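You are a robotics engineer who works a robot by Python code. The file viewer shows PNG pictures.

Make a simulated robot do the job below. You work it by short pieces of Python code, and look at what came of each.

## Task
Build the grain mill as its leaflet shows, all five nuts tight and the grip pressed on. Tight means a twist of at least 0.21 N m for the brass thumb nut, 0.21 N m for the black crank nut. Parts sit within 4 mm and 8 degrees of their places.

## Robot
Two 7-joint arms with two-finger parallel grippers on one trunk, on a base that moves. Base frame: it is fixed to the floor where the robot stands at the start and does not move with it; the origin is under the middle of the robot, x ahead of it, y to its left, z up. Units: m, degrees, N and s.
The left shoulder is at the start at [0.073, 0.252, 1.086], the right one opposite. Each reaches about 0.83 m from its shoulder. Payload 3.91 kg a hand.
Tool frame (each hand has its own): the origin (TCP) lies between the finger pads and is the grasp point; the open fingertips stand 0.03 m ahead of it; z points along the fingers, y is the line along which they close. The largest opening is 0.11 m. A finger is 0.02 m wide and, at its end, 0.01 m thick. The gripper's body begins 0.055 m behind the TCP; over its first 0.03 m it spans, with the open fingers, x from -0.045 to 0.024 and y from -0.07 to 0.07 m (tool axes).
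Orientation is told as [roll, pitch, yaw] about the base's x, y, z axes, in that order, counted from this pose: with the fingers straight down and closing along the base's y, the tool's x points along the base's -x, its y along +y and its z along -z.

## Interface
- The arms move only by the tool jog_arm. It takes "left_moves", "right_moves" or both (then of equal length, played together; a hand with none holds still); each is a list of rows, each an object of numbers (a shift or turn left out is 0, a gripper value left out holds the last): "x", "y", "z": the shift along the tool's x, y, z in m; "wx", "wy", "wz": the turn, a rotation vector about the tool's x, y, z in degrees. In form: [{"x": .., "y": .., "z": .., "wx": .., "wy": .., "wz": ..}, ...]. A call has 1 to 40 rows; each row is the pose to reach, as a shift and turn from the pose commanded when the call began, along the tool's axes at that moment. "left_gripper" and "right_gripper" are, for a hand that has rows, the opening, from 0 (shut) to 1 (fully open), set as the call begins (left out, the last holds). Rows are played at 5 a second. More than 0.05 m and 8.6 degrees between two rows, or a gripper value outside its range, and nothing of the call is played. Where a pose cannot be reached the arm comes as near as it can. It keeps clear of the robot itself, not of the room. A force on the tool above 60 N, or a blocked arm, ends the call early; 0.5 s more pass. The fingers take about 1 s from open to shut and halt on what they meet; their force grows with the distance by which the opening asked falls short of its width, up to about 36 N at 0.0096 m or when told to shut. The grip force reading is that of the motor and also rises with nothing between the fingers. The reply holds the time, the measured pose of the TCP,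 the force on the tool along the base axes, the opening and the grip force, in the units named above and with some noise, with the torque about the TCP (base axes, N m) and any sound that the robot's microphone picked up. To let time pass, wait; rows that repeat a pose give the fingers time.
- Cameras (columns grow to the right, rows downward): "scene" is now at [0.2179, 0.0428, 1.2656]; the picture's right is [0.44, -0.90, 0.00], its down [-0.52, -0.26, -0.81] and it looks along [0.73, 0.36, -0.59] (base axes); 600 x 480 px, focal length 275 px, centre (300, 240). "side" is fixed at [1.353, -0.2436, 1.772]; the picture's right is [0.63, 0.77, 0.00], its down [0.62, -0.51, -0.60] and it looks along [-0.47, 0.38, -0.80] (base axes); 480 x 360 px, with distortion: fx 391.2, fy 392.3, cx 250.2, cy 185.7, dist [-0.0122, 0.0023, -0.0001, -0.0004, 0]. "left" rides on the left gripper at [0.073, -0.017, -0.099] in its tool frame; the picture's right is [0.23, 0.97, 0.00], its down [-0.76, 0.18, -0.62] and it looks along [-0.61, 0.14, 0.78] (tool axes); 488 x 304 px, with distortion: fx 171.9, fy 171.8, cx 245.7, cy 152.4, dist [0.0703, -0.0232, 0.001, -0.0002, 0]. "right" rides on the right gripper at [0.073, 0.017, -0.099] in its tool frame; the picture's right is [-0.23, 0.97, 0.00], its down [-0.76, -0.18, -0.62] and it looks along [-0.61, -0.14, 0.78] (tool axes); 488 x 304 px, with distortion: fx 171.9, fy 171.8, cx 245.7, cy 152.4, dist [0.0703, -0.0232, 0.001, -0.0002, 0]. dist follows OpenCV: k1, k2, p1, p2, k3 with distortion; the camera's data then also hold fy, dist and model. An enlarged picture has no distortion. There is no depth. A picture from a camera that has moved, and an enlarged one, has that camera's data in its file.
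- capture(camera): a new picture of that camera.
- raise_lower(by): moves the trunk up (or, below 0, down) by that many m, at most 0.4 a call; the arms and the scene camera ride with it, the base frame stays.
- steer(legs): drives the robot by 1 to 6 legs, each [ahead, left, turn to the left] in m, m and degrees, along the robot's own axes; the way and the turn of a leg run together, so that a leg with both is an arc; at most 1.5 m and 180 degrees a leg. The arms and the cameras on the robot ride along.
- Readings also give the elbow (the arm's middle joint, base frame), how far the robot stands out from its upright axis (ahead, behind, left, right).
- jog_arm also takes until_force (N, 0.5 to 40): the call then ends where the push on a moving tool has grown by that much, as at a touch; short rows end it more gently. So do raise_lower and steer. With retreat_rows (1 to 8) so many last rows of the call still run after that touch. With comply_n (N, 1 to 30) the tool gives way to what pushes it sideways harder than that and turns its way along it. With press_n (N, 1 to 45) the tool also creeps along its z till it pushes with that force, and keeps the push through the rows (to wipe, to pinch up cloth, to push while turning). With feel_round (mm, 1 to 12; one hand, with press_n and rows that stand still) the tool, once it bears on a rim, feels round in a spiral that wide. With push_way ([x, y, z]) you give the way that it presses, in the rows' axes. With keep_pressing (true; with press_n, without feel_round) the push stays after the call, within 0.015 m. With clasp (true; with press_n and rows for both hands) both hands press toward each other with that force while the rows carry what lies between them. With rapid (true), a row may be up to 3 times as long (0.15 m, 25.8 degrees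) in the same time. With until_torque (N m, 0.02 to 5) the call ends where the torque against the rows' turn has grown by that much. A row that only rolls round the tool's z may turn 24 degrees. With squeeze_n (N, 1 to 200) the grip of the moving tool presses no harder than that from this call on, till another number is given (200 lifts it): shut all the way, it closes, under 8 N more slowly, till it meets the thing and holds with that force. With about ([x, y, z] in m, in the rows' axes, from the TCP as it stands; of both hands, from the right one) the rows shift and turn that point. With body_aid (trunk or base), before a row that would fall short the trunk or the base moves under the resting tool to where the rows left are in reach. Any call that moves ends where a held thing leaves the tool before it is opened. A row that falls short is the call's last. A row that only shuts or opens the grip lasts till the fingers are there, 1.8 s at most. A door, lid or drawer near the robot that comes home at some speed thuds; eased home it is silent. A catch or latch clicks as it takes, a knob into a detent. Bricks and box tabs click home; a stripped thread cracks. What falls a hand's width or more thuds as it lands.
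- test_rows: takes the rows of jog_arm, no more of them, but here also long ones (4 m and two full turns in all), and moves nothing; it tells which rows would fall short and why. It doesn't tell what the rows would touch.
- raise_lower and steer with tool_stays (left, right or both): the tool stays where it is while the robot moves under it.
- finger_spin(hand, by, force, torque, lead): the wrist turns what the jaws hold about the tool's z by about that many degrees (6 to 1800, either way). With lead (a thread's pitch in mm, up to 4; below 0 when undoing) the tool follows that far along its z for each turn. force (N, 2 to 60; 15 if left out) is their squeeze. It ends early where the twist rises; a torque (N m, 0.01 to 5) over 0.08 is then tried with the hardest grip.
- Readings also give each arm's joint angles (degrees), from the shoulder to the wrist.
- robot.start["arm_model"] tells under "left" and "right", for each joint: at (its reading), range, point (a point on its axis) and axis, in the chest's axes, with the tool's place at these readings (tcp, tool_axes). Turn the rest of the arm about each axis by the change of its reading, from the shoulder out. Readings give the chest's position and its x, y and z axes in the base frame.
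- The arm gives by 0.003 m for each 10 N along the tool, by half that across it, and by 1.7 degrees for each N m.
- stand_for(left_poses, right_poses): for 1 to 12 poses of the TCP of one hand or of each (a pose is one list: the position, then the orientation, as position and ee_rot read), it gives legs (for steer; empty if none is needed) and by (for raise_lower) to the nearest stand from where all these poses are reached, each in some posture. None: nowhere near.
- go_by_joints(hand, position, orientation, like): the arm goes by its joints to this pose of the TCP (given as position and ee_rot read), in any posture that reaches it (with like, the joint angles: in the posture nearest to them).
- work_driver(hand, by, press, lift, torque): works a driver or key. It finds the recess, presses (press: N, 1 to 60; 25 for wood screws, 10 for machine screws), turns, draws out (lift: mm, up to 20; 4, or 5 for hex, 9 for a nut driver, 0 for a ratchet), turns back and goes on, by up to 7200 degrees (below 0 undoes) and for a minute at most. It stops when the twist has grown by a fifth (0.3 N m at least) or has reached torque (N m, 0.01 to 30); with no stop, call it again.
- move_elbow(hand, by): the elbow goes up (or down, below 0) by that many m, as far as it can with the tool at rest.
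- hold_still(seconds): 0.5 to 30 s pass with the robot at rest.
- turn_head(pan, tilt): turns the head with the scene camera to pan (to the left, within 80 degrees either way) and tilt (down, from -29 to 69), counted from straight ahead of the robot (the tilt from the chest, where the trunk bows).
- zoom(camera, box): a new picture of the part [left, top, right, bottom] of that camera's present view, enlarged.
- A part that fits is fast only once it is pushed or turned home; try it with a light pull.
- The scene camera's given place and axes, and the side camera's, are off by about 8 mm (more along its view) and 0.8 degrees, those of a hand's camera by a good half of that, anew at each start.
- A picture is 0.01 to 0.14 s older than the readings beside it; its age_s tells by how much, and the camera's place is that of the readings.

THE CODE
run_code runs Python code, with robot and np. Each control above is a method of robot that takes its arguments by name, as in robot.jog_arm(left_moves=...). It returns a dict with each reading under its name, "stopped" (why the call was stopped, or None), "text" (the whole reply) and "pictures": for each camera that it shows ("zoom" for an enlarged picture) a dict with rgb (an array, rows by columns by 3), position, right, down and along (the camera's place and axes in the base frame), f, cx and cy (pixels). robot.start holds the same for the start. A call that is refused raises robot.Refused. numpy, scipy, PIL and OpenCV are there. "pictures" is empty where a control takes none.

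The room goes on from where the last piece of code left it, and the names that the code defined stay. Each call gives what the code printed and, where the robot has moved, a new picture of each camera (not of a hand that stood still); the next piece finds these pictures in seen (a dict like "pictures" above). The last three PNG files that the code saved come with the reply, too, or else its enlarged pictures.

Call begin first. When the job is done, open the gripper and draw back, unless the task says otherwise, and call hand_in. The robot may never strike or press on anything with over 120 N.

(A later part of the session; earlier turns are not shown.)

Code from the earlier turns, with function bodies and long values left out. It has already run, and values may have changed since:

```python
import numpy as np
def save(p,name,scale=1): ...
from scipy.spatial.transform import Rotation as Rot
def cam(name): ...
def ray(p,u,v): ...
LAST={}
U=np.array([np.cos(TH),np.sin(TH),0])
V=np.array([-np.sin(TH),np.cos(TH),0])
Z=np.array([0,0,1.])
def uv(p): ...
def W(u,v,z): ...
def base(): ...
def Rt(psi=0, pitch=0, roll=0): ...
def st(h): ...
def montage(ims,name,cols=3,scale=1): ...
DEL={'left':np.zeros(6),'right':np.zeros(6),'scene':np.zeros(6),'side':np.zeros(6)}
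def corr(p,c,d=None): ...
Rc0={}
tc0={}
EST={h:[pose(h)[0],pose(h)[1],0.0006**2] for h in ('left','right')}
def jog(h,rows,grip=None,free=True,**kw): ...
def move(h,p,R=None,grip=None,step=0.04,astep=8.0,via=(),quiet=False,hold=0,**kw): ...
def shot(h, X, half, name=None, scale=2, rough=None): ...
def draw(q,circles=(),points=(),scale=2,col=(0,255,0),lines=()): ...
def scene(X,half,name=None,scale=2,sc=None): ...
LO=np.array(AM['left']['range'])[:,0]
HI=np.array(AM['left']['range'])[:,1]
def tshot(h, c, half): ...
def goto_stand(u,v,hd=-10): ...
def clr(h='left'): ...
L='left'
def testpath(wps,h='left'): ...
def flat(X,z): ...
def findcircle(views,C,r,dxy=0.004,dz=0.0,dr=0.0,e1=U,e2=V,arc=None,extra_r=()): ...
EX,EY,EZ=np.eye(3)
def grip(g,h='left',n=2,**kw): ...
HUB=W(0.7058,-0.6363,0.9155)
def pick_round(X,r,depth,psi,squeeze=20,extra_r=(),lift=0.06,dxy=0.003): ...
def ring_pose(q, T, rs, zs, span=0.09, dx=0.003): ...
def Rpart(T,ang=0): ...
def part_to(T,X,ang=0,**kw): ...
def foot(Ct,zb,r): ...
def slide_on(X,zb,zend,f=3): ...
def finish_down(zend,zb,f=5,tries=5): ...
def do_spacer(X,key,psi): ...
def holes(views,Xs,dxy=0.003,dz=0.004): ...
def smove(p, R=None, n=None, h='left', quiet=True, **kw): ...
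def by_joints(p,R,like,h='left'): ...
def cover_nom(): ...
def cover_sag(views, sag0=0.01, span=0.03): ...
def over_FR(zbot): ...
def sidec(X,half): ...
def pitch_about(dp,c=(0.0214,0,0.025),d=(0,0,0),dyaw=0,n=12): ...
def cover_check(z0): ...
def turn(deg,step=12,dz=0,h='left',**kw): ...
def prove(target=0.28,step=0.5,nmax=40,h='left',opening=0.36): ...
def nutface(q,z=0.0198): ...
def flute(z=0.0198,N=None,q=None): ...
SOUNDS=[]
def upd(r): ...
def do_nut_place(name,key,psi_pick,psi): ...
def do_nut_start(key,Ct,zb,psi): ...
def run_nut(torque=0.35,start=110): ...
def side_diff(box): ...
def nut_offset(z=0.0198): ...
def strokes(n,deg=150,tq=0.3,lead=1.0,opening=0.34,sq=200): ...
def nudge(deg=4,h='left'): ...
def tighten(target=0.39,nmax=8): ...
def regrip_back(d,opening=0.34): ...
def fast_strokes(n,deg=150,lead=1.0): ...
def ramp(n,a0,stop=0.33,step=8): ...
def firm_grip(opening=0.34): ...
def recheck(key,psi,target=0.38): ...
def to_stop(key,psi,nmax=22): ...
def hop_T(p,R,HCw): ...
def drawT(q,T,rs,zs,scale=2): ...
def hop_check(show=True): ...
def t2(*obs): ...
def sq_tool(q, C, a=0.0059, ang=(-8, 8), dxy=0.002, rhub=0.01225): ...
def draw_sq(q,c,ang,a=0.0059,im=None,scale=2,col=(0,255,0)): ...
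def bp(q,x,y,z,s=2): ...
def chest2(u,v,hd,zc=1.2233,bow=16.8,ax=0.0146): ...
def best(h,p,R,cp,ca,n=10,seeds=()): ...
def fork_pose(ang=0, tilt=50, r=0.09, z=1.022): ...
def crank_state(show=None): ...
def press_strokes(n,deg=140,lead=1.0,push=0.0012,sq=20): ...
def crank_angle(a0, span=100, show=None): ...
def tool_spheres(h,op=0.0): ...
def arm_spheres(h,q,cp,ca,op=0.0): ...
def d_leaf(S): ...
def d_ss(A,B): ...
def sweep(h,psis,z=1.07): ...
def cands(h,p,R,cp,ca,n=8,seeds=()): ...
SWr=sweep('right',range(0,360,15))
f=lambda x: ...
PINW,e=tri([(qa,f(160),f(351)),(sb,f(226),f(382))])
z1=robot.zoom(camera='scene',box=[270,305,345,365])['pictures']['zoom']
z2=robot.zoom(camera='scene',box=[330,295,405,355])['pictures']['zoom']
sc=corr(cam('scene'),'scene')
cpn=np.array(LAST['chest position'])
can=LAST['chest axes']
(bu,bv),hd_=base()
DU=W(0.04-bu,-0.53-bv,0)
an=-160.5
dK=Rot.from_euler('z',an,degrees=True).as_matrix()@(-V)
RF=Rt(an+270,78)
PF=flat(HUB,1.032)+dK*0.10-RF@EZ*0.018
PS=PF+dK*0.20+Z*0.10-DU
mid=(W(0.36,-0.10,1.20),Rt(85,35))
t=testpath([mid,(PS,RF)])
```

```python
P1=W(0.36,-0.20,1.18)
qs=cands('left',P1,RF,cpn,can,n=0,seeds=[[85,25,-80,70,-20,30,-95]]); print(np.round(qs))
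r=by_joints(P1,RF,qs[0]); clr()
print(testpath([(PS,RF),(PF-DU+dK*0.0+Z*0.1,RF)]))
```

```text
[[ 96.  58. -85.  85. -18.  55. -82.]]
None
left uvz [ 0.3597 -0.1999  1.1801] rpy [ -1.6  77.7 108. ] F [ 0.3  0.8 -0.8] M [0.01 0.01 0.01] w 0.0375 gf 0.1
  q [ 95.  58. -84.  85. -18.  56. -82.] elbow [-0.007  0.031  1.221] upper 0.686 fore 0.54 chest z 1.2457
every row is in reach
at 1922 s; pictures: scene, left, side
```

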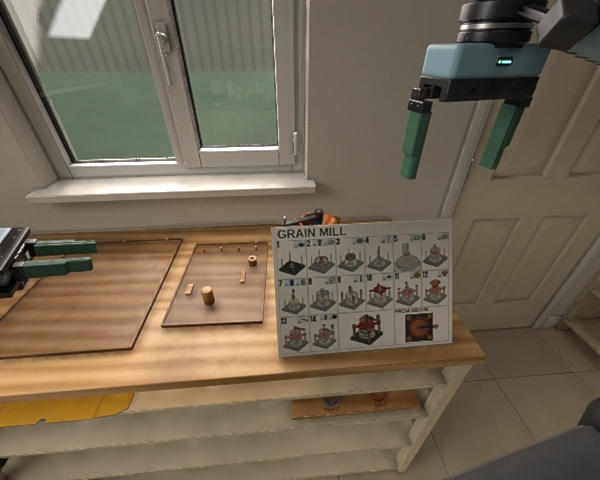

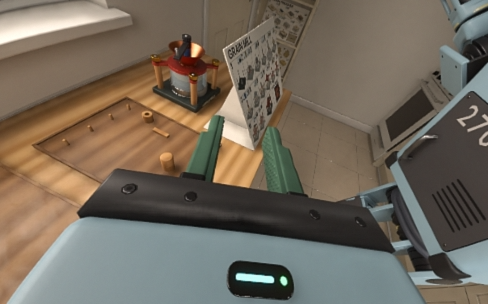

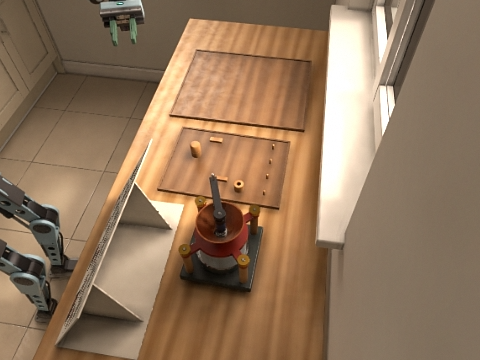

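```python
goto_stand(-0.02,-0.53,hd=53.3); print(LAST['stops so far'])
save(robot.zoom(camera='side',box=[0,150,200,350])['pictures']['zoom'],'a.png',1.5)
```

```text
steer None (array([-0.0226, -0.5269]), 53.3)
1
at 1924 s; pictures: scene, right, left, side, a.png
```

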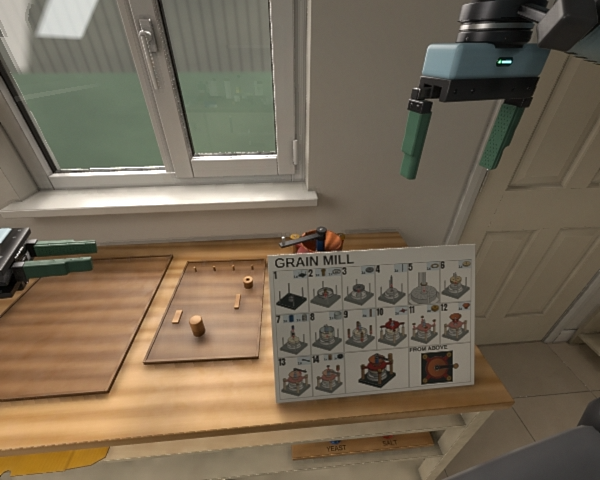

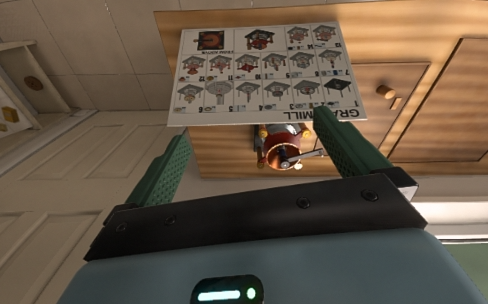

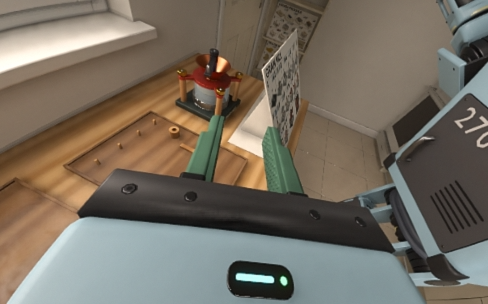

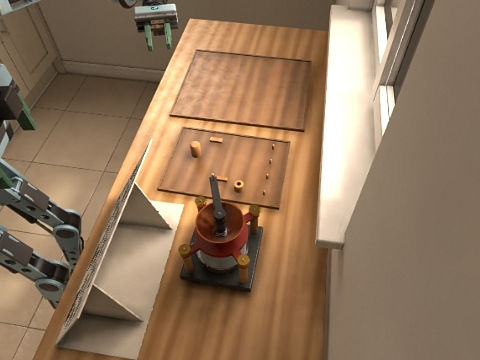

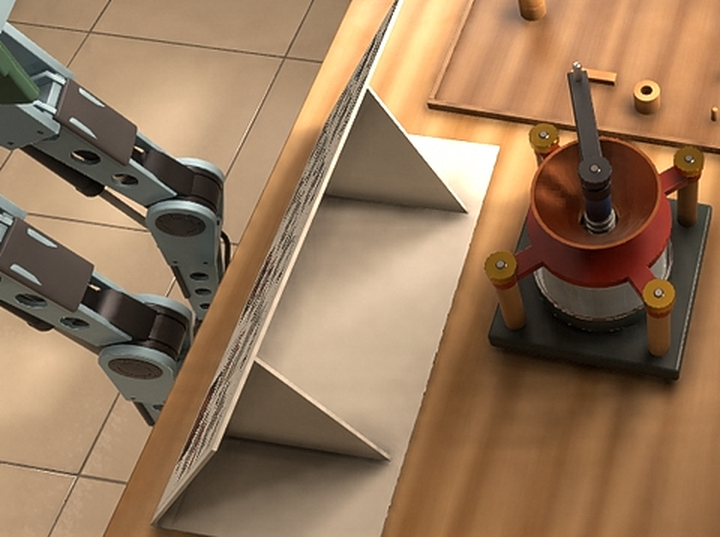

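```python
sd=corr(cam('side'),'side'); (bu,bv),hd_=base(); lft=W(-np.sin(np.radians(hd_-42)),np.cos(np.radians(hd_-42)),0); B0=W(bu,bv,0)
for px_,ys in [((68,233),(0.03,0.06,0.09)),((50,290),(-0.12,-0.15,-0.18))]:
    o_,d_=ray(sd,*px_)
    for y in ys:
        t=(y-(o_-B0)@lft)/(d_@lft); print(px_,y,uv(o_+d_*t))
```

```text
(68, 233) 0.03 [ 0.0698 -0.4779  0.5153]
(68, 233) 0.06 [ 0.039  -0.4534  0.4653]
(68, 233) 0.09 [ 0.0082 -0.429   0.4153]
(50, 290) -0.12 [ 0.0088 -0.643   0.3513]
(50, 290) -0.15 [ 0.0503 -0.6653  0.4219]
(50, 290) -0.18 [ 0.0917 -0.6877  0.4924]
at 1924 s; pictures: none, as the robot has not moved
```

```python
goto_stand(0.042,-0.53,hd=53.3); print(LAST['stops so far']); st(L); st('right'); clr(); clr('right')
RR='right'
print(testpath([(flat(HUB,1.22),Rt(90)),(flat(HUB,1.15),Rt(150)),(flat(HUB,1.07),Rt(150)),(flat(HUB,1.07),Rt(40))],h=RR))
print(testpath([(PF+dK*0.15+Z*0.05,RF),(PF+dK*0.06,RF),(PF,RF)]))
```

```text
steer None (array([ 0.0441, -0.5312]), 52.9)
1
left uvz [ 0.5249 -0.2101  1.1811] rpy [  0.2  78.1 109.9] F [ 0.  -0.8  0.1] M [ 0.01 -0.01  0.03] w 0.0375 gf 0.1
right uvz [ 0.4864 -0.7488  1.3425] rpy [ 0.  -0.1 11.3] F [0.  0.5 0. ] M [0.03 0.02 0.02] w 0.1099 gf 0.0
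  q [ 95.  58. -84.  85. -18.  56. -82.] elbow [0.158 0.021 1.221] upper 0.553 fore 0.486 chest z 1.2463
  q [ 141.   51.  -92.   96.  -61.  116. -129.] elbow [ 0.335 -0.975  1.387] upper 0.334 fore 0.335 chest z 1.2463
right hand would fall short: row 2, 3, 4, 5, 6, 7, 8, 9, 10, 11, 12, 13, 14, 15 (row 2: joint 6, 7 at its end (1 is at the shoulder); short by 0.012 m and 3.0 degrees; another posture of the arm reaches the last pose; with body_aid the robot looks for a place from which the rows are in reach)
every row is in reach
at 1927 s; pictures: scene, right, left, side
```

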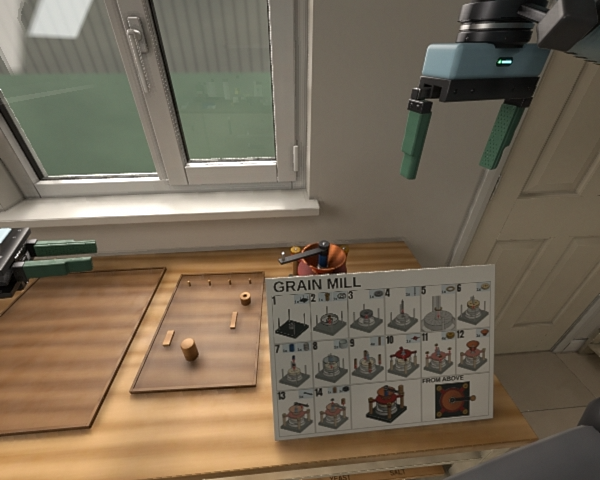

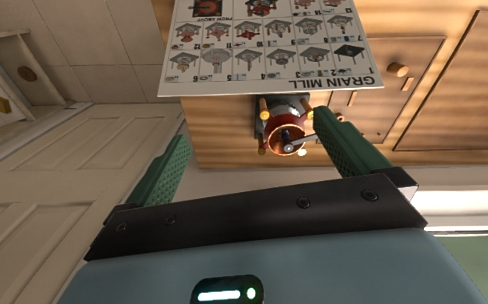

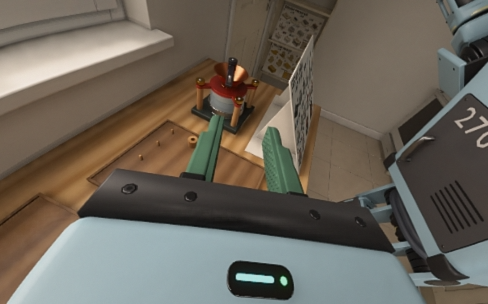

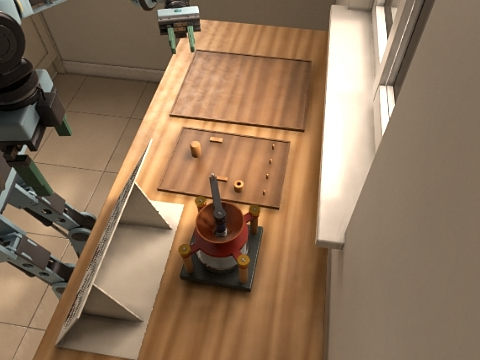

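```python
for wps in ([(W(0.62,-0.69,1.21),Rt(11)),(flat(HUB,1.15),Rt(11))],[(W(0.62,-0.69,1.21),Rt(11)),(flat(HUB,1.15),Rt(11)),(flat(HUB,1.15),Rt(120)),(flat(HUB,1.07),Rt(120)),(flat(HUB,1.07),Rt(40))]):
    print(testpath(wps,h=RR))
def clr2(h):
    q=LAST[h+'_joint angles']; A=arm_spheres(h,q,np.array(LAST['chest position']),LAST['chest axes'],LAST[h+'_gripper_width'])
    o='left' if h=='right' else 'right'; B=arm_spheres(o,LAST[o+'_joint angles'],np.array(LAST['chest position']),LAST['chest axes'],LAST[o+'_gripper_width'])
    print('  ',h,'q',np.round(q),'leaflet gap',round(d_leaf(A),3),'other arm gap',round(d_ss(A,B),3),'chest z',LAST['chest position'][2])
clr2(RR)
```

```text
every row is in reach
right hand would fall short: row 7, 8, 9, 10, 11, 12, 13, 14, 15, 16, 17 (row 7: joint 7 at its end (1 is at the shoulder); short by 0.001 m and 19.0 degrees; another posture of the arm reaches the last pose; with body_aid the robot looks for a place from which the rows are in reach)
   right q [ 141.   51.  -92.   96.  -61.  116. -129.] leaflet gap 0.197 other arm gap 0.38 chest z 1.2463
at 1927 s; pictures: scene, side
```

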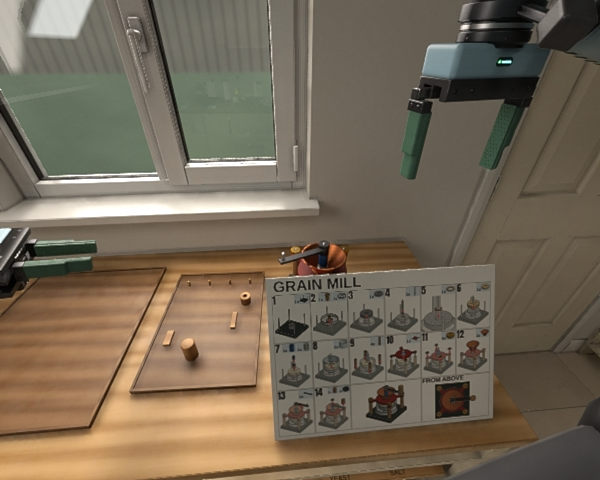

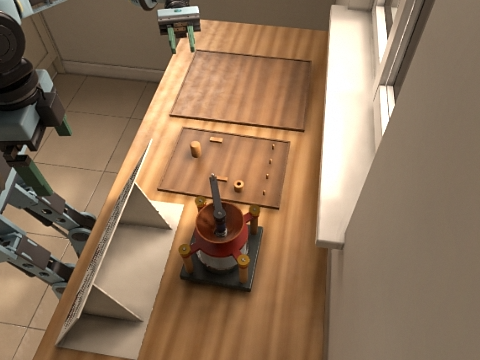

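```python
NUTW=W(0.7068,-0.6365,1.0502)
move(RR,flat(NUTW,1.16),Rt(11),via=[(W(0.62,-0.69,1.22),Rt(11))],quiet=True,step=0.025,grip=0.38); st(RR); clr2(RR)
print(testpath([(flat(NUTW,1.16),Rt(-90)),(flat(NUTW,1.16),Rt(-180)),(flat(NUTW,1.07),Rt(-180)),(flat(NUTW,1.07),Rt(-240)),(flat(NUTW,1.07),Rt(-300))],h=RR))
move(RR,flat(NUTW,1.16),Rt(-90),quiet=True); move(RR,flat(NUTW,1.16),Rt(-180),quiet=True); st(RR); clr2(RR)
```

```text
right uvz [ 0.7055 -0.6382  1.1593] rpy [-0.   0.2 10.9] F [ 0.2 -0.3  0.5] M [ 0.01 -0.01  0.  ] w 0.0417 gf 0.1
   right q [ 118.   18. -106.   42.  -72.   94. -157.] leaflet gap 0.158 other arm gap 0.354 chest z 1.2438
right hand would fall short: row 11, 12, 13, 14, 15, 16, 17, 18, 19, 20 (row 11: joint 7 at its end (1 is at the shoulder); short by 0.001 m and 153.0 degrees; another posture of the arm reaches the last pose; with body_aid the robot looks for a place from which the rows are in reach)
right uvz [ 0.7061 -0.6344  1.1593] rpy [  0.   -0.1 179.8] F [ 0.9  0.3 -0.4] M [ 0.   -0.04 -0.01] w 0.0417 gf 0.0
   right q [ 120.   16. -115.   41.  -64.   91.   32.] leaflet gap 0.165 other arm gap 0.355 chest z 1.2455
at 1936 s; pictures: scene, right, side
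```

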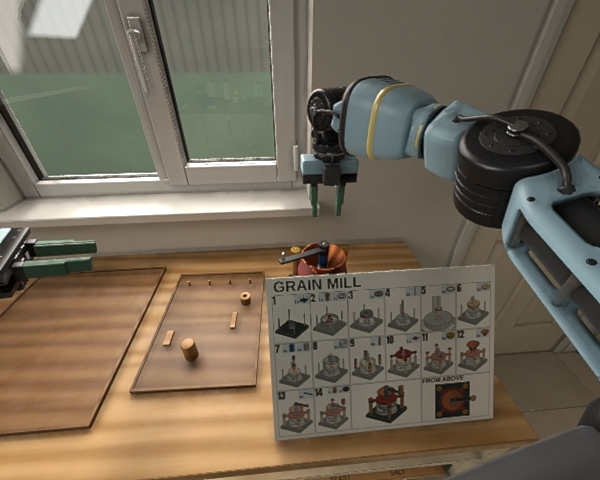

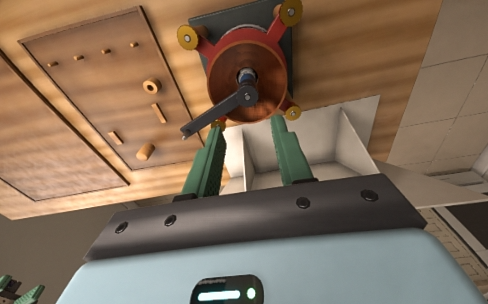

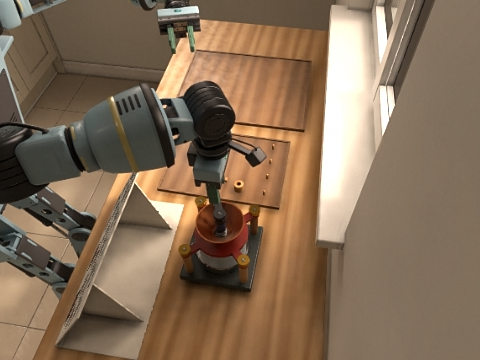

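```python
print(testpath([(flat(NUTW,1.07),Rt(-180)),(flat(NUTW,1.07),Rt(-240)),(flat(NUTW,1.07),Rt(-300))],h=RR))
move(RR,flat(NUTW,1.092),Rt(-180),quiet=True,step=0.015,until_force=3,hold=2); clr2(RR)
obsR=[]; ims=[]
def rnut(zt,guess=(0,0),dxy=0.008):
    q=tshot(RR,[0,0,zt],0.022); C,r_,e=findcircle([q],[guess[0],guess[1],zt],0.0043,dxy=dxy,e1=EX,e2=EY,extra_r=(0.0131,0.0028)); return C,e,q
for ps in (-180,-240,-300):
    move(RR,flat(NUTW,1.092),Rt(ps),quiet=True,hold=2); C,e,q=rnut(0.042); print(ps,C*1000,e,uv(EST[RR][0]))
    obsR.append((ps,C,EST[RR][0].copy(),EST[RR][1].copy())); ims.append(drawT(q,dict(C=C,e1=EX,e2=EY,e3=EZ),[0.0043,0.0131],[0,0],scale=1))
move(RR,flat(NUTW,1.092),Rt(-240),quiet=True); move(RR,flat(NUTW,1.092),Rt(-180),quiet=True,hold=1)
montage(ims,'a.png',2)
```

```text
every row is in reach
   right q [ 115.   18. -116.   46.  -66.   84.   34.] leaflet gap 0.12 other arm gap 0.353 chest z 1.2455
Traceback (most recent call last):
  File "code204", line 7, in <module>
    move(RR,flat(NUTW,1.092),Rt(ps),quiet=True,hold=2); C,e,q=rnut(0.042); print(ps,C*1000,e,uv(EST[RR][0]))
                                                              ~~~~^^^^^^^
  File "code204", line 5, in rnut
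    q=tshot(RR,[0,0,zt],0.022); C,r_,e=findcircle([q],[guess[0],guess[1],zt],0.0043,dxy=dxy,e1=EX,e2=EY,extra_r=(0.0131,0.0028)); return C,e,q
  File "code29", line 4, in tshot
    p,R=pose(h); z=look(h,p+R@np.array(c),half); M=Rc0[h]
                                                   ~~~^^^
KeyError: 'right'
at 1940 s; pictures: scene, right, side, 2052_zoom.png
```

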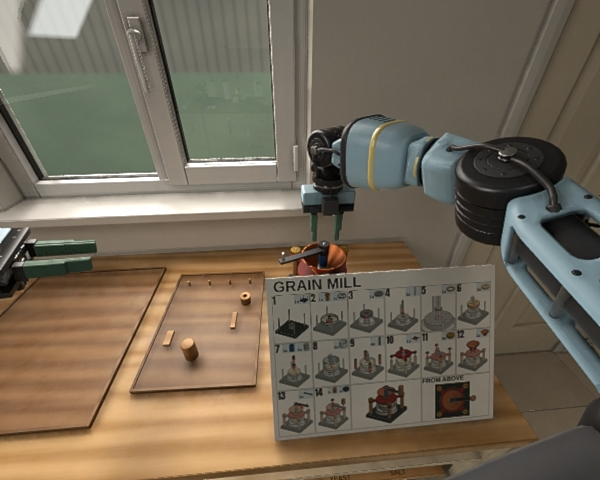

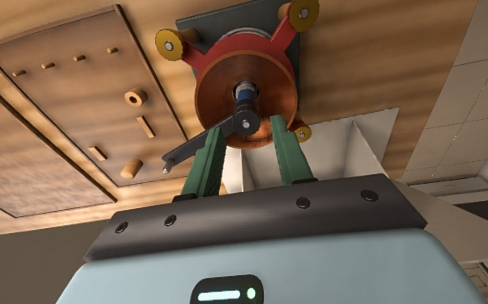

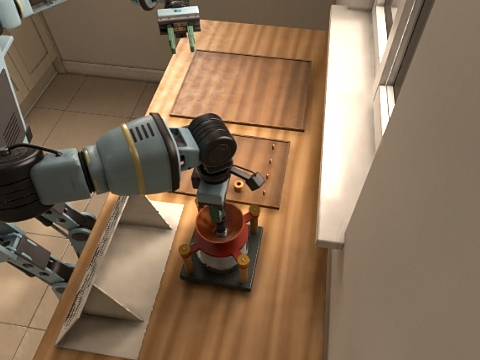

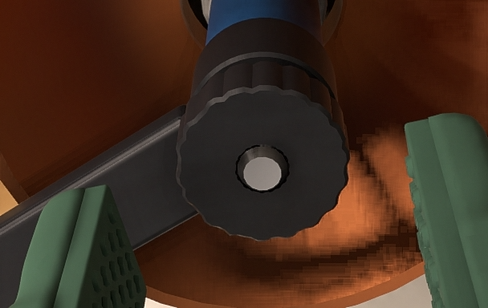

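```python
print(tc0['left'],Rc0['left'],{k:np.round(v,4) for k,v in DEL.items()})
tc0['right']=tc0['left']*np.array([1,-1,1]); M=Rc0['left']*np.array([1,-1,1])[:,None]; M[:,0]*=-1; Rc0['right']=M; print(tc0['right'],M)
if 'right' not in DEL: DEL['right']=np.zeros_like(DEL['left'])
obsR=[]; ims=[]
for ps in (-180,-240,-300):
    move(RR,flat(NUTW,1.092),Rt(ps),quiet=True,hold=2); C,e,q=rnut(0.042); print(ps,C*1000,e,uv(EST[RR][0]))
    obsR.append((ps,C,EST[RR][0].copy(),EST[RR][1].copy())); ims.append(drawT(q,dict(C=C,e1=EX,e2=EY,e3=EZ),[0.0043,0.0131],[0,0],scale=1))
move(RR,flat(NUTW,1.092),Rt(-240),quiet=True); move(RR,flat(NUTW,1.092),Rt(-180),quiet=True,hold=1)
montage(ims,'a.png',2)
```

```text
[ 0.0737 -0.0173 -0.0999] [[ 0.2273 -0.7618 -0.6067]
 [ 0.9738  0.1776  0.1418]
 [-0.0003 -0.623   0.7822]] {'left': array([ 0.0017, -0.0018, -0.009 , -0.0007,  0.0018, -0.0027]), 'right': array([0., 0., 0., 0., 0., 0.]), 'scene': array([ 0.0023,  0.0019, -0.0138,  0.0047,  0.0164,  0.0109]), 'side': array([ 0.0022,  0.0035, -0.0084,  0.0022, -0.0004, -0.0078])}
[ 0.0737  0.0173 -0.0999] [[-0.2273 -0.7618 -0.6067]
 [ 0.9738 -0.1776 -0.1418]
 [ 0.0003 -0.623   0.7822]]
-180 [-4.4 -0.5 42. ] 0.57 [ 0.7067 -0.6366  1.0918]
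-240 [-4.9  0.3 42. ] 0.58 [ 0.7067 -0.6367  1.0916]
-300 [-3.7  1.3 42. ] 0.82 [ 0.7074 -0.6365  1.0933]
at 1949 s; pictures: scene, side, a.png
```

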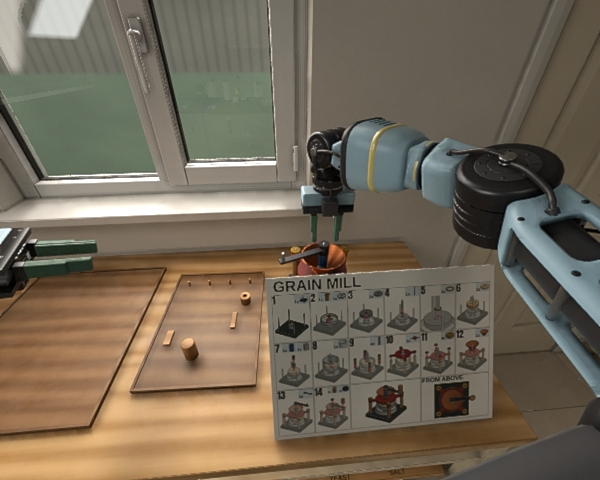

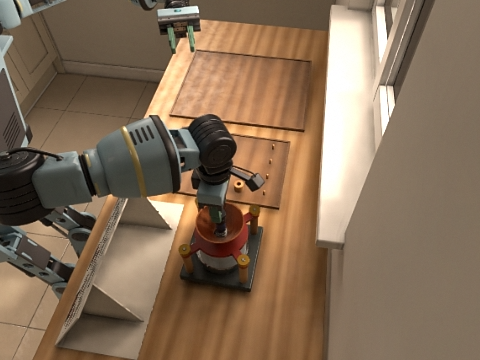

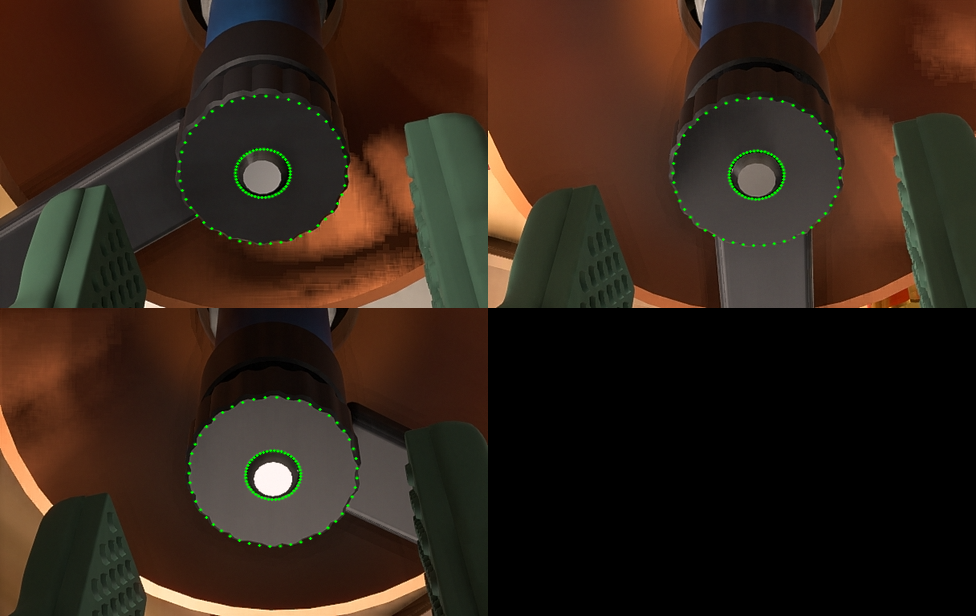

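```python
A_=np.vstack([np.c_[np.eye(2),(R.T@np.c_[U,V])[:2]] for ps,C,p,R in obsR]); b_=np.concatenate([C[:2] for ps,C,p,R in obsR])
x_=np.linalg.lstsq(A_,b_,rcond=None)[0]; print('bias',x_[:2]*1000,'offset uv',x_[2:]*1000,'res',np.round((A_@x_-b_)*1000,2))
biasR=x_[:2].copy(); NUTR=NUTW+W(x_[2],x_[3],0)*0.8
move(RR,flat(NUTR,1.092),Rt(-180),quiet=True,hold=1)
move(L,PF+dK*0.15+Z*0.05,RF,quiet=True,step=0.025,grip=0.26); clr2(L)
move(L,PF+dK*0.07,RF,quiet=True,step=0.015,until_force=3,hold=2); clr2(L); st(L)
qa=shot(L,flat(HUB,1.04)+dK*0.09,0.05); sb=sidec(flat(HUB,1.04)+dK*0.12,0.07); sc_=scene(flat(HUB,1.04)+dK*0.11,0.05)
pts_=[PINW,flat(HUB,1.035)+dK*0.118,PF+RF@EZ*0.03]
montage([draw(qa,points=pts_,scale=1),draw(sb,points=pts_,scale=1),draw(sc_,points=pts_,scale=1)],'a.png',3,scale=1.1)
```

```text
bias [-3.5972  0.1376] offset uv [-0.8501  0.7848] res [-0.05 -0.15  0.2   0.18 -0.15 -0.03]
   left q [ 88.  30. -85.  71. -21.  41. -87.] leaflet gap 0.115 other arm gap 0.173 chest z 1.2448
   left q [ 83.  16. -84.  57. -23.  40. -91.] leaflet gap 0.089 other arm gap 0.121 chest z 1.2448
left uvz [ 0.6427 -0.4606  1.0362] rpy [  0.4  78.2 109.8] F [-0.4  0.1  0.6] M [ 0.02 -0.03  0.03] w 0.0284 gf 0.1
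at 1956 s; pictures: scene, left, side, a.png
```

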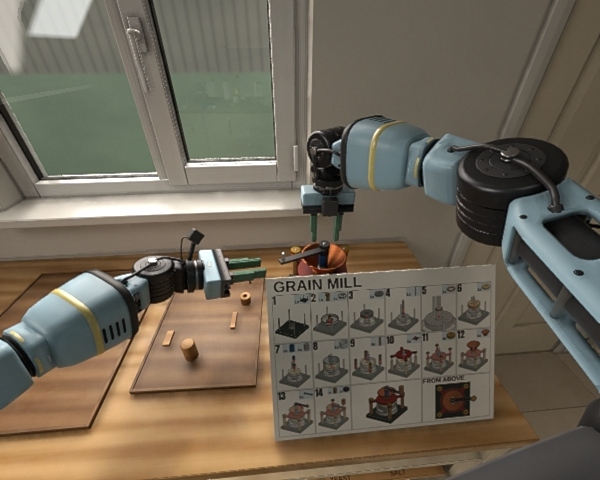

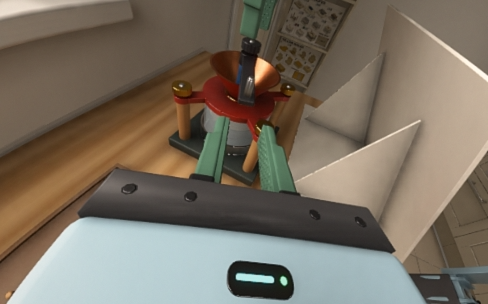

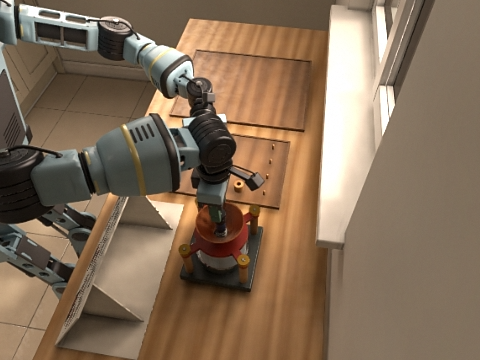

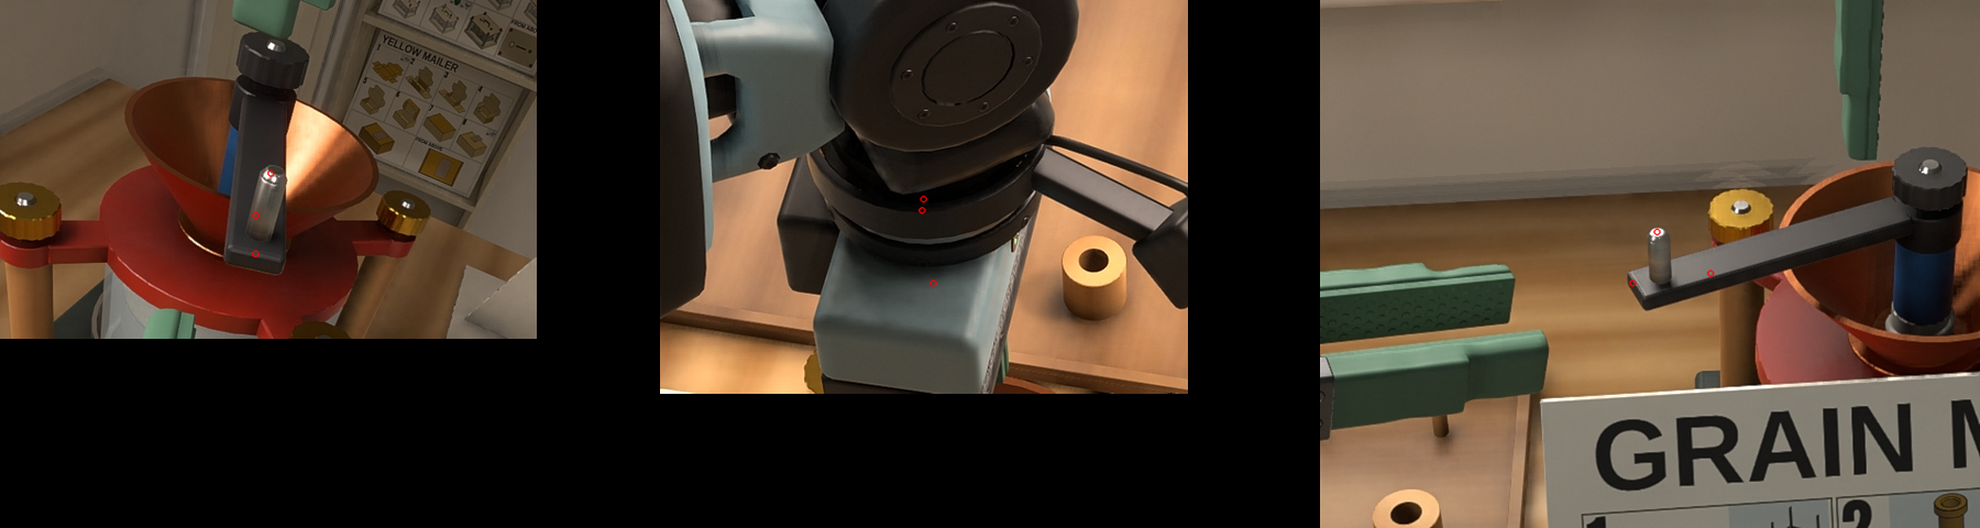

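```python
r=move(L,PF,RF,quiet=True,step=0.006,until_force=2.5,hold=1); st(L); clr2(L)
assert not r['stopped']
qa=tshot(L,[0,0,0.015],0.03)
grip(0.17,n=3)
qb=tshot(L,[0,0,0.015],0.03)
r=move(RR,flat(NUTR,1.0502+0.0205),Rt(-180),quiet=True,step=0.004,until_force=3,hold=2,grip=0.36); st(RR); clr2(RR)
C,e,q=rnut(0.0205,guess=biasR,dxy=0.003); print(C*1000,e)
montage([qa,qb,q,scene(flat(HUB,1.05)+dK*0.06,0.07)],'a.png',2)
```

```text
left uvz [ 0.6657 -0.5254  1.0345] rpy [  0.4  78.2 109.8] F [-0.6 -0.   0.1] M [-0.03 -0.01 -0.02] w 0.0284 gf 0.1
   left q [ 84.   3. -85.  42. -21.  41. -93.] leaflet gap 0.068 other arm gap 0.056 chest z 1.2458
left uvz [ 0.6654 -0.5254  1.0344] rpy [ -0.1  78.  109.5] F [-0.4  0.2 -0.4] M [ 0.01  0.03 -0.02] w 0.0192 gf 0.0
  >> left joints allow a turn about the tool's z of: [90.0, -290.0]
right uvz [ 0.705  -0.635   1.0696] rpy [  0.   -0.1 179.8] F [-0.2  0.7  0. ] M [-0.04  0.02  0.01] w 0.0394 gf 0.0
   right q [ 113.   19. -115.   47.  -67.   82.   36.] leaflet gap 0.103 other arm gap 0.048 chest z 1.2458
[-3.2972  0.6376 20.5   ] 0.55
at 1962 s; pictures: scene, right, left, side, a.png
```

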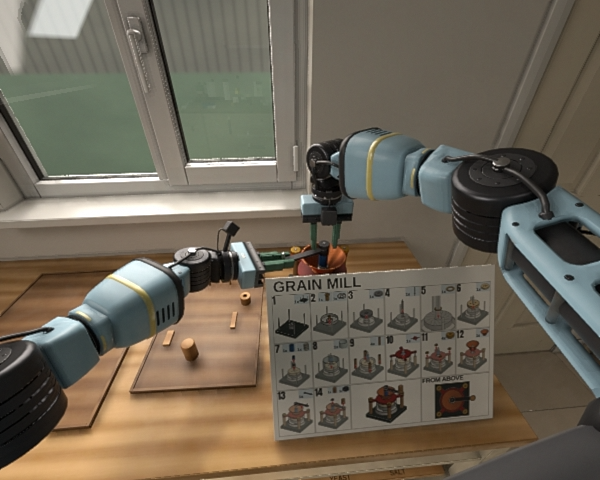

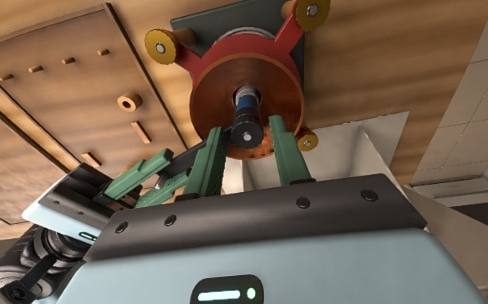

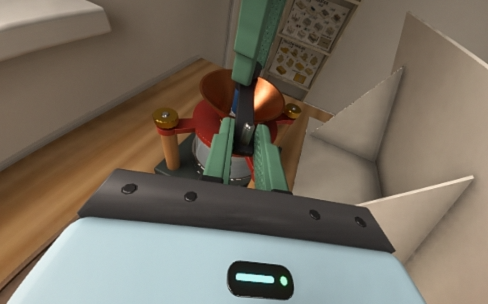

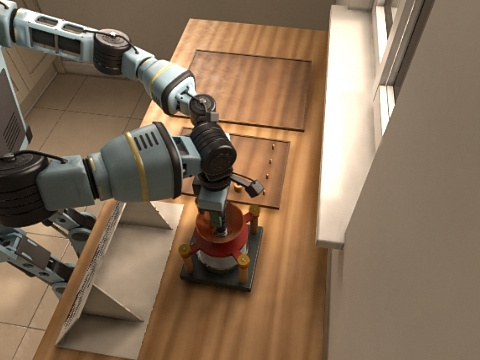

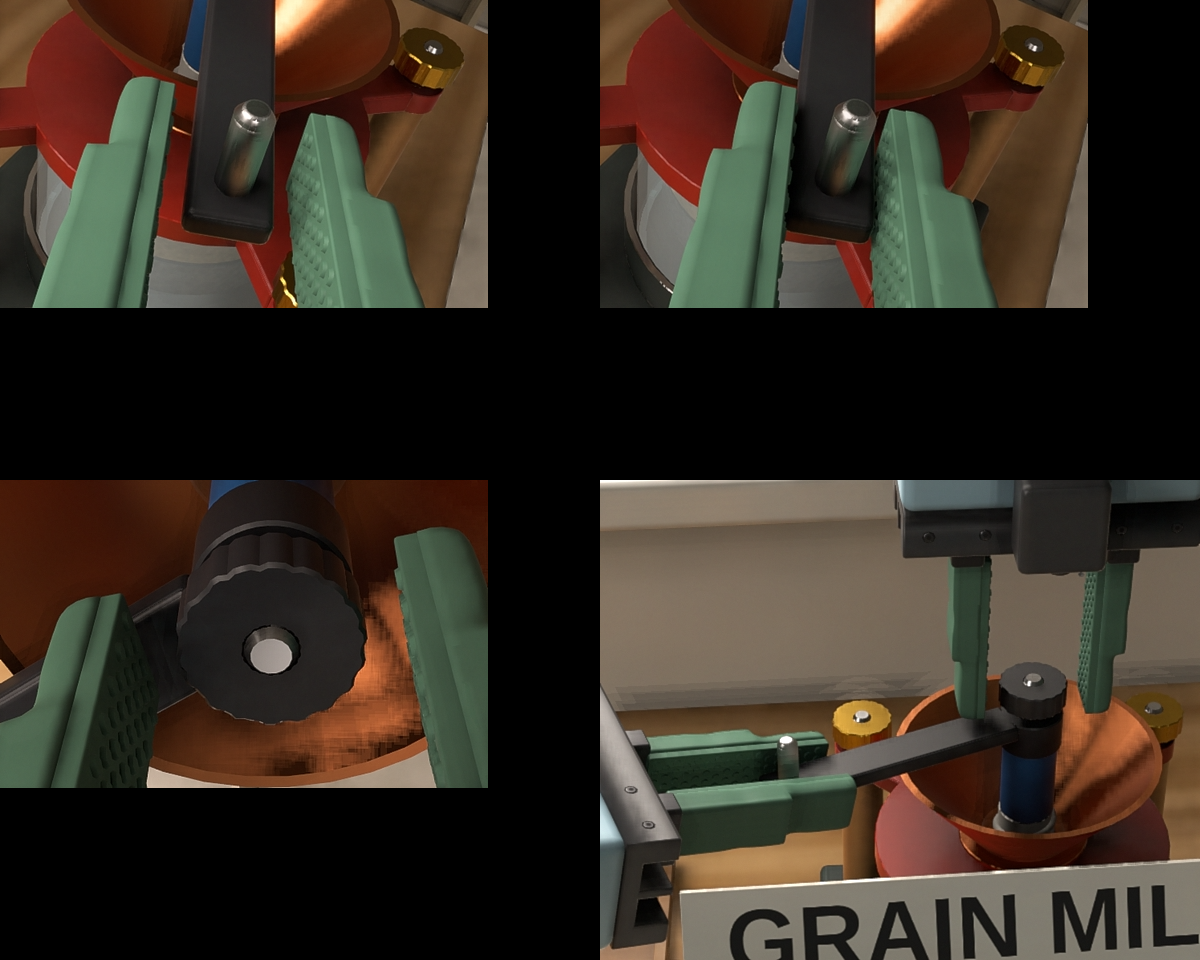

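```python
def rgrip():
    jog(RR,[{'x':0}]*4,grip=0,squeeze_n=200,free=False); print('  width',LAST['right_gripper_width'],'F',np.round(uv(LAST['right_contact_force']),1)); return LAST['right_gripper_width']
def rstep(deg):
    k=max(2,int(deg/2.5)); r=jog(RR,[{'wz':deg*j/k,'z':1e-3*deg*j/k/360} for j in range(1,k+1)],free=False)
    m=r['right_moment'][2]; e_=np.cross(Z,dK); fl=np.array(r['left_contact_force'])@e_; r2=upd(robot.hold_still(seconds=0.5))
    print('  Mz',m,'then',r2['right_moment'][2],'left side push',round(fl,1),round(np.array(r2['left_contact_force'])@e_,1),'right F',np.round(uv(r2['right_contact_force']),1),'w',r2['right_gripper_width'],r['stopped'] or '')
    return m,r2['right_moment'][2]
w=rgrip(); angR=0
jog(RR,[{'z':0.0005}]*2,free=False)
for i in range(11):
    m,rest=rstep(8); angR+=8
    if m>0.22 or SOUNDS: break
print(angR); clr2(RR)
montage([tshot(L,[0,0,0.06],0.05),scene(flat(HUB,1.05)+dK*0.06,0.07)],'a.png',2)
```

```text
width 0.0264 F [ 0.  -0.6 -0.8]
  Mz 0.14 then 0.1 left side push -0.8 -0.9 right F [-1.  -0.2 -1.1] w 0.0264 
  Mz 0.08 then 0.05 left side push -0.8 0.1 right F [-0.5  0.2  0.1] w 0.0264 
  Mz 0.08 then 0.03 left side push -1.2 -0.7 right F [-0.2  0.2  0. ] w 0.0264 
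  Mz 0.04 then 0.03 left side push -0.1 -0.8 right F [-0.5  1.7  0.2] w 0.0264 
  Mz 0.1 then 0.03 left side push -1.2 -0.3 right F [-1.1  0.2  0. ] w 0.0264 
  Mz 0.09 then 0.04 left side push -1.7 -1.0 right F [-0.6 -0.3  0. ] w 0.0264 
  Mz 0.08 then 0.04 left side push -1.0 0.9 right F [ 0.  -0.4 -1. ] w 0.0264 
  Mz 0.09 then 0.01 left side push -1.7 -0.1 right F [ 0.4  0.4 -0.3] w 0.0264 
  Mz 0.11 then 0.08 left side push -1.0 -1.3 right F [ 0.8  0.4 -0.3] w 0.0264 
  Mz 0.11 then 0.04 left side push -0.4 -0.2 right F [ 0.6 -0.3  0.4] w 0.0264 
  Mz 0.1 then 0.06 left side push -1.4 0.6 right F [0.3 0.8 1. ] w 0.0264 
88
   right q [ 115.   18. -121.   48.  -63.   80.  123.] leaflet gap 0.107 other arm gap 0.067 chest z 1.2458
at 1979 s; pictures: scene, right, side, a.png
```

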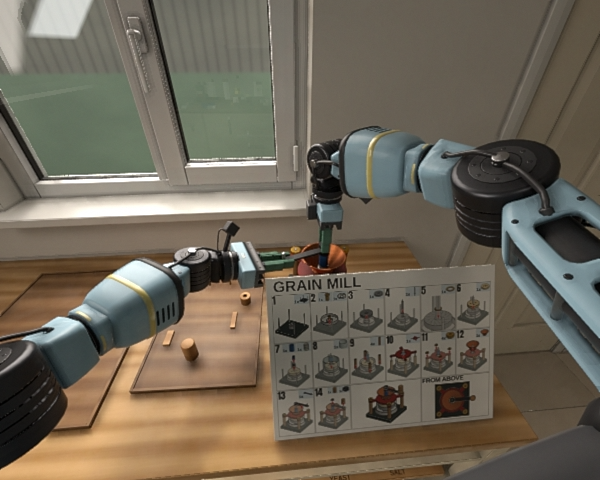

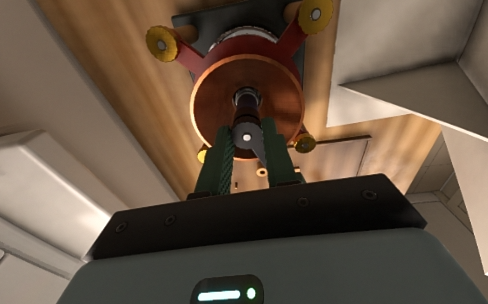

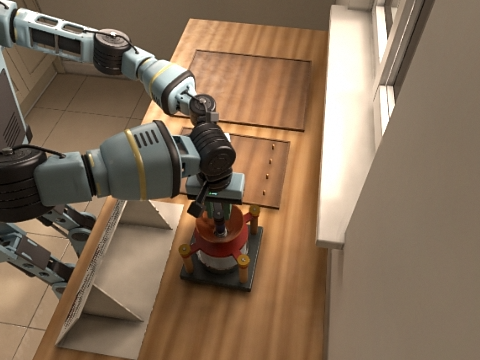

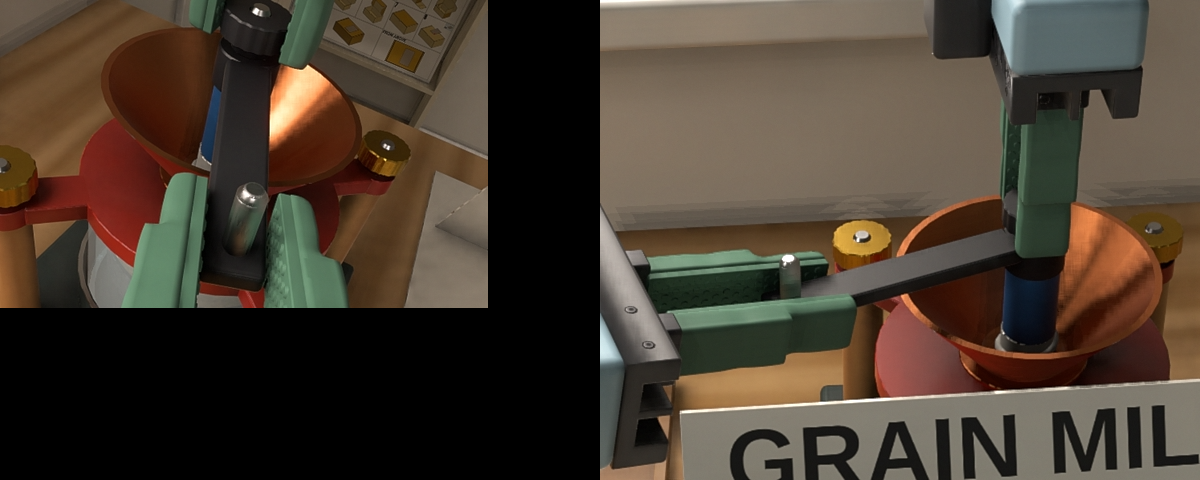

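```python
def rback(d):
    jog(RR,[{'x':0}]*2,grip=0.34,free=False); k=int(abs(d)/20)+1; jog(RR,[{'wz':-d*j/k} for j in range(1,k+1)]+[{'wz':-d}])
def rfirm():
    for k in range(5):
        if rgrip()<0.0257: return True
        rback(9)
    return False
rback(100); print(rfirm()); clr2(RR)
a2=0
for i in range(13):
    m,rest=rstep(8); angR+=8; a2+=8
    if m>0.27 or SOUNDS: break
print(angR,a2); clr2(RR)
```

```text
width 0.025 F [-0.1 -0.2  0.4]
True
   right q [ 113.   19. -113.   47.  -69.   82.   24.] leaflet gap 0.102 other arm gap 0.056 chest z 1.2457
  Mz 0.06 then 0.07 left side push -1.2 -0.1 right F [-0.9 -0.5 -0.2] w 0.025 
  Mz 0.16 then 0.06 left side push -0.9 -0.8 right F [-0.1  1.4  0.7] w 0.025 
  Mz 0.15 then 0.09 left side push -0.9 -1.8 right F [-0.   0.3  0.3] w 0.025 
  Mz 0.16 then 0.09 left side push -0.4 -1.4 right F [-1.3 -0.6  0.3] w 0.025 
  Mz 0.1 then 0.07 left side push -0.2 0.1 right F [-1.6 -0.1 -0.6] w 0.025 
  Mz 0.14 then 0.08 left side push -1.1 -0.9 right F [-1.4 -0.5 -0.1] w 0.025 
  Mz 0.13 then 0.04 left side push -1.3 -1.2 right F [-0.5  0.   0. ] w 0.025 
  Mz 0.13 then 0.04 left side push -1.7 -1.4 right F [-1.2  0.7 -0.5] w 0.025 
  Mz 0.15 then 0.1 left side push -2.0 -0.7 right F [-1.1  0.2 -0.5] w 0.025 
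  Mz 0.15 then 0.11 left side push -2.0 -1.3 right F [-0.7  0.3  0.1] w 0.025 
  Mz 0.14 then 0.09 left side push -1.2 -0.6 right F [-0.8  0.8  0. ] w 0.025 
  Mz 0.18 then 0.08 left side push -1.7 -0.5 right F [ 1.1 -1.4  0.4] w 0.025 
  Mz 0.18 then 0.08 left side push -1.0 -0.7 right F [-0.5 -0.7 -0.4] w 0.025 
192 104
   right q [ 115.   18. -121.   47.  -62.   79.  126.] leaflet gap 0.108 other arm gap 0.066 chest z 1.2474
at 2002 s; pictures: scene, right, side
```

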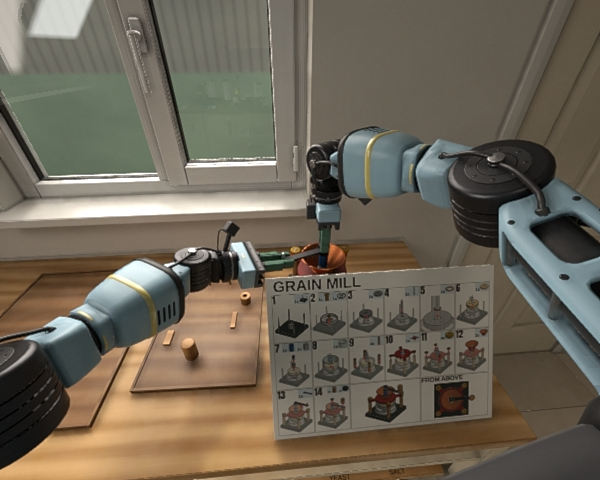

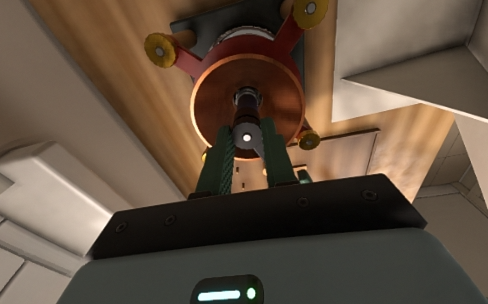

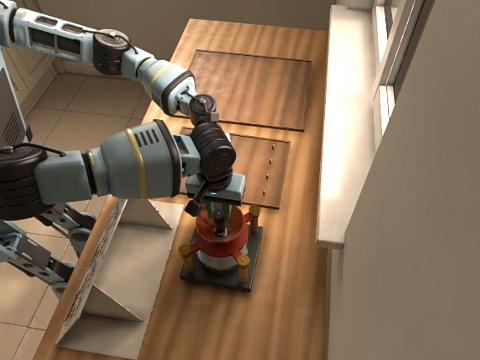

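```python
def rstroke(n=11,stop=0.3,step=8):
    global angR
    out=[]
    for i in range(n):
        m,rest=rstep(step); angR+=step; out.append(m)
        if (len(out)>1 and np.mean(out[-2:])>stop) or m>stop+0.06 or SOUNDS: break
    return out
rback(90); print(rfirm()); ms=rstroke(11,0.3); print(angR); clr2(RR)
montage([tshot(L,[0,0,0.11],0.025),scene(flat(HUB,1.035),0.03)],'a.png',2)
```

```text
width 0.025 F [ 0.2 -0.4  0.8]
True
  Mz 0.13 then 0.05 left side push -0.5 -1.3 right F [ 0.7 -0.7  1. ] w 0.025 
  Mz 0.61 then 0.5 left side push -3.9 -3.7 right F [-2.8  0.6  0.2] w 0.0253 
208
   right q [ 114.   19. -116.   47.  -66.   82.   52.] leaflet gap 0.104 other arm gap 0.058 chest z 1.2454
at 2009 s; pictures: scene, right, side, a.png
```

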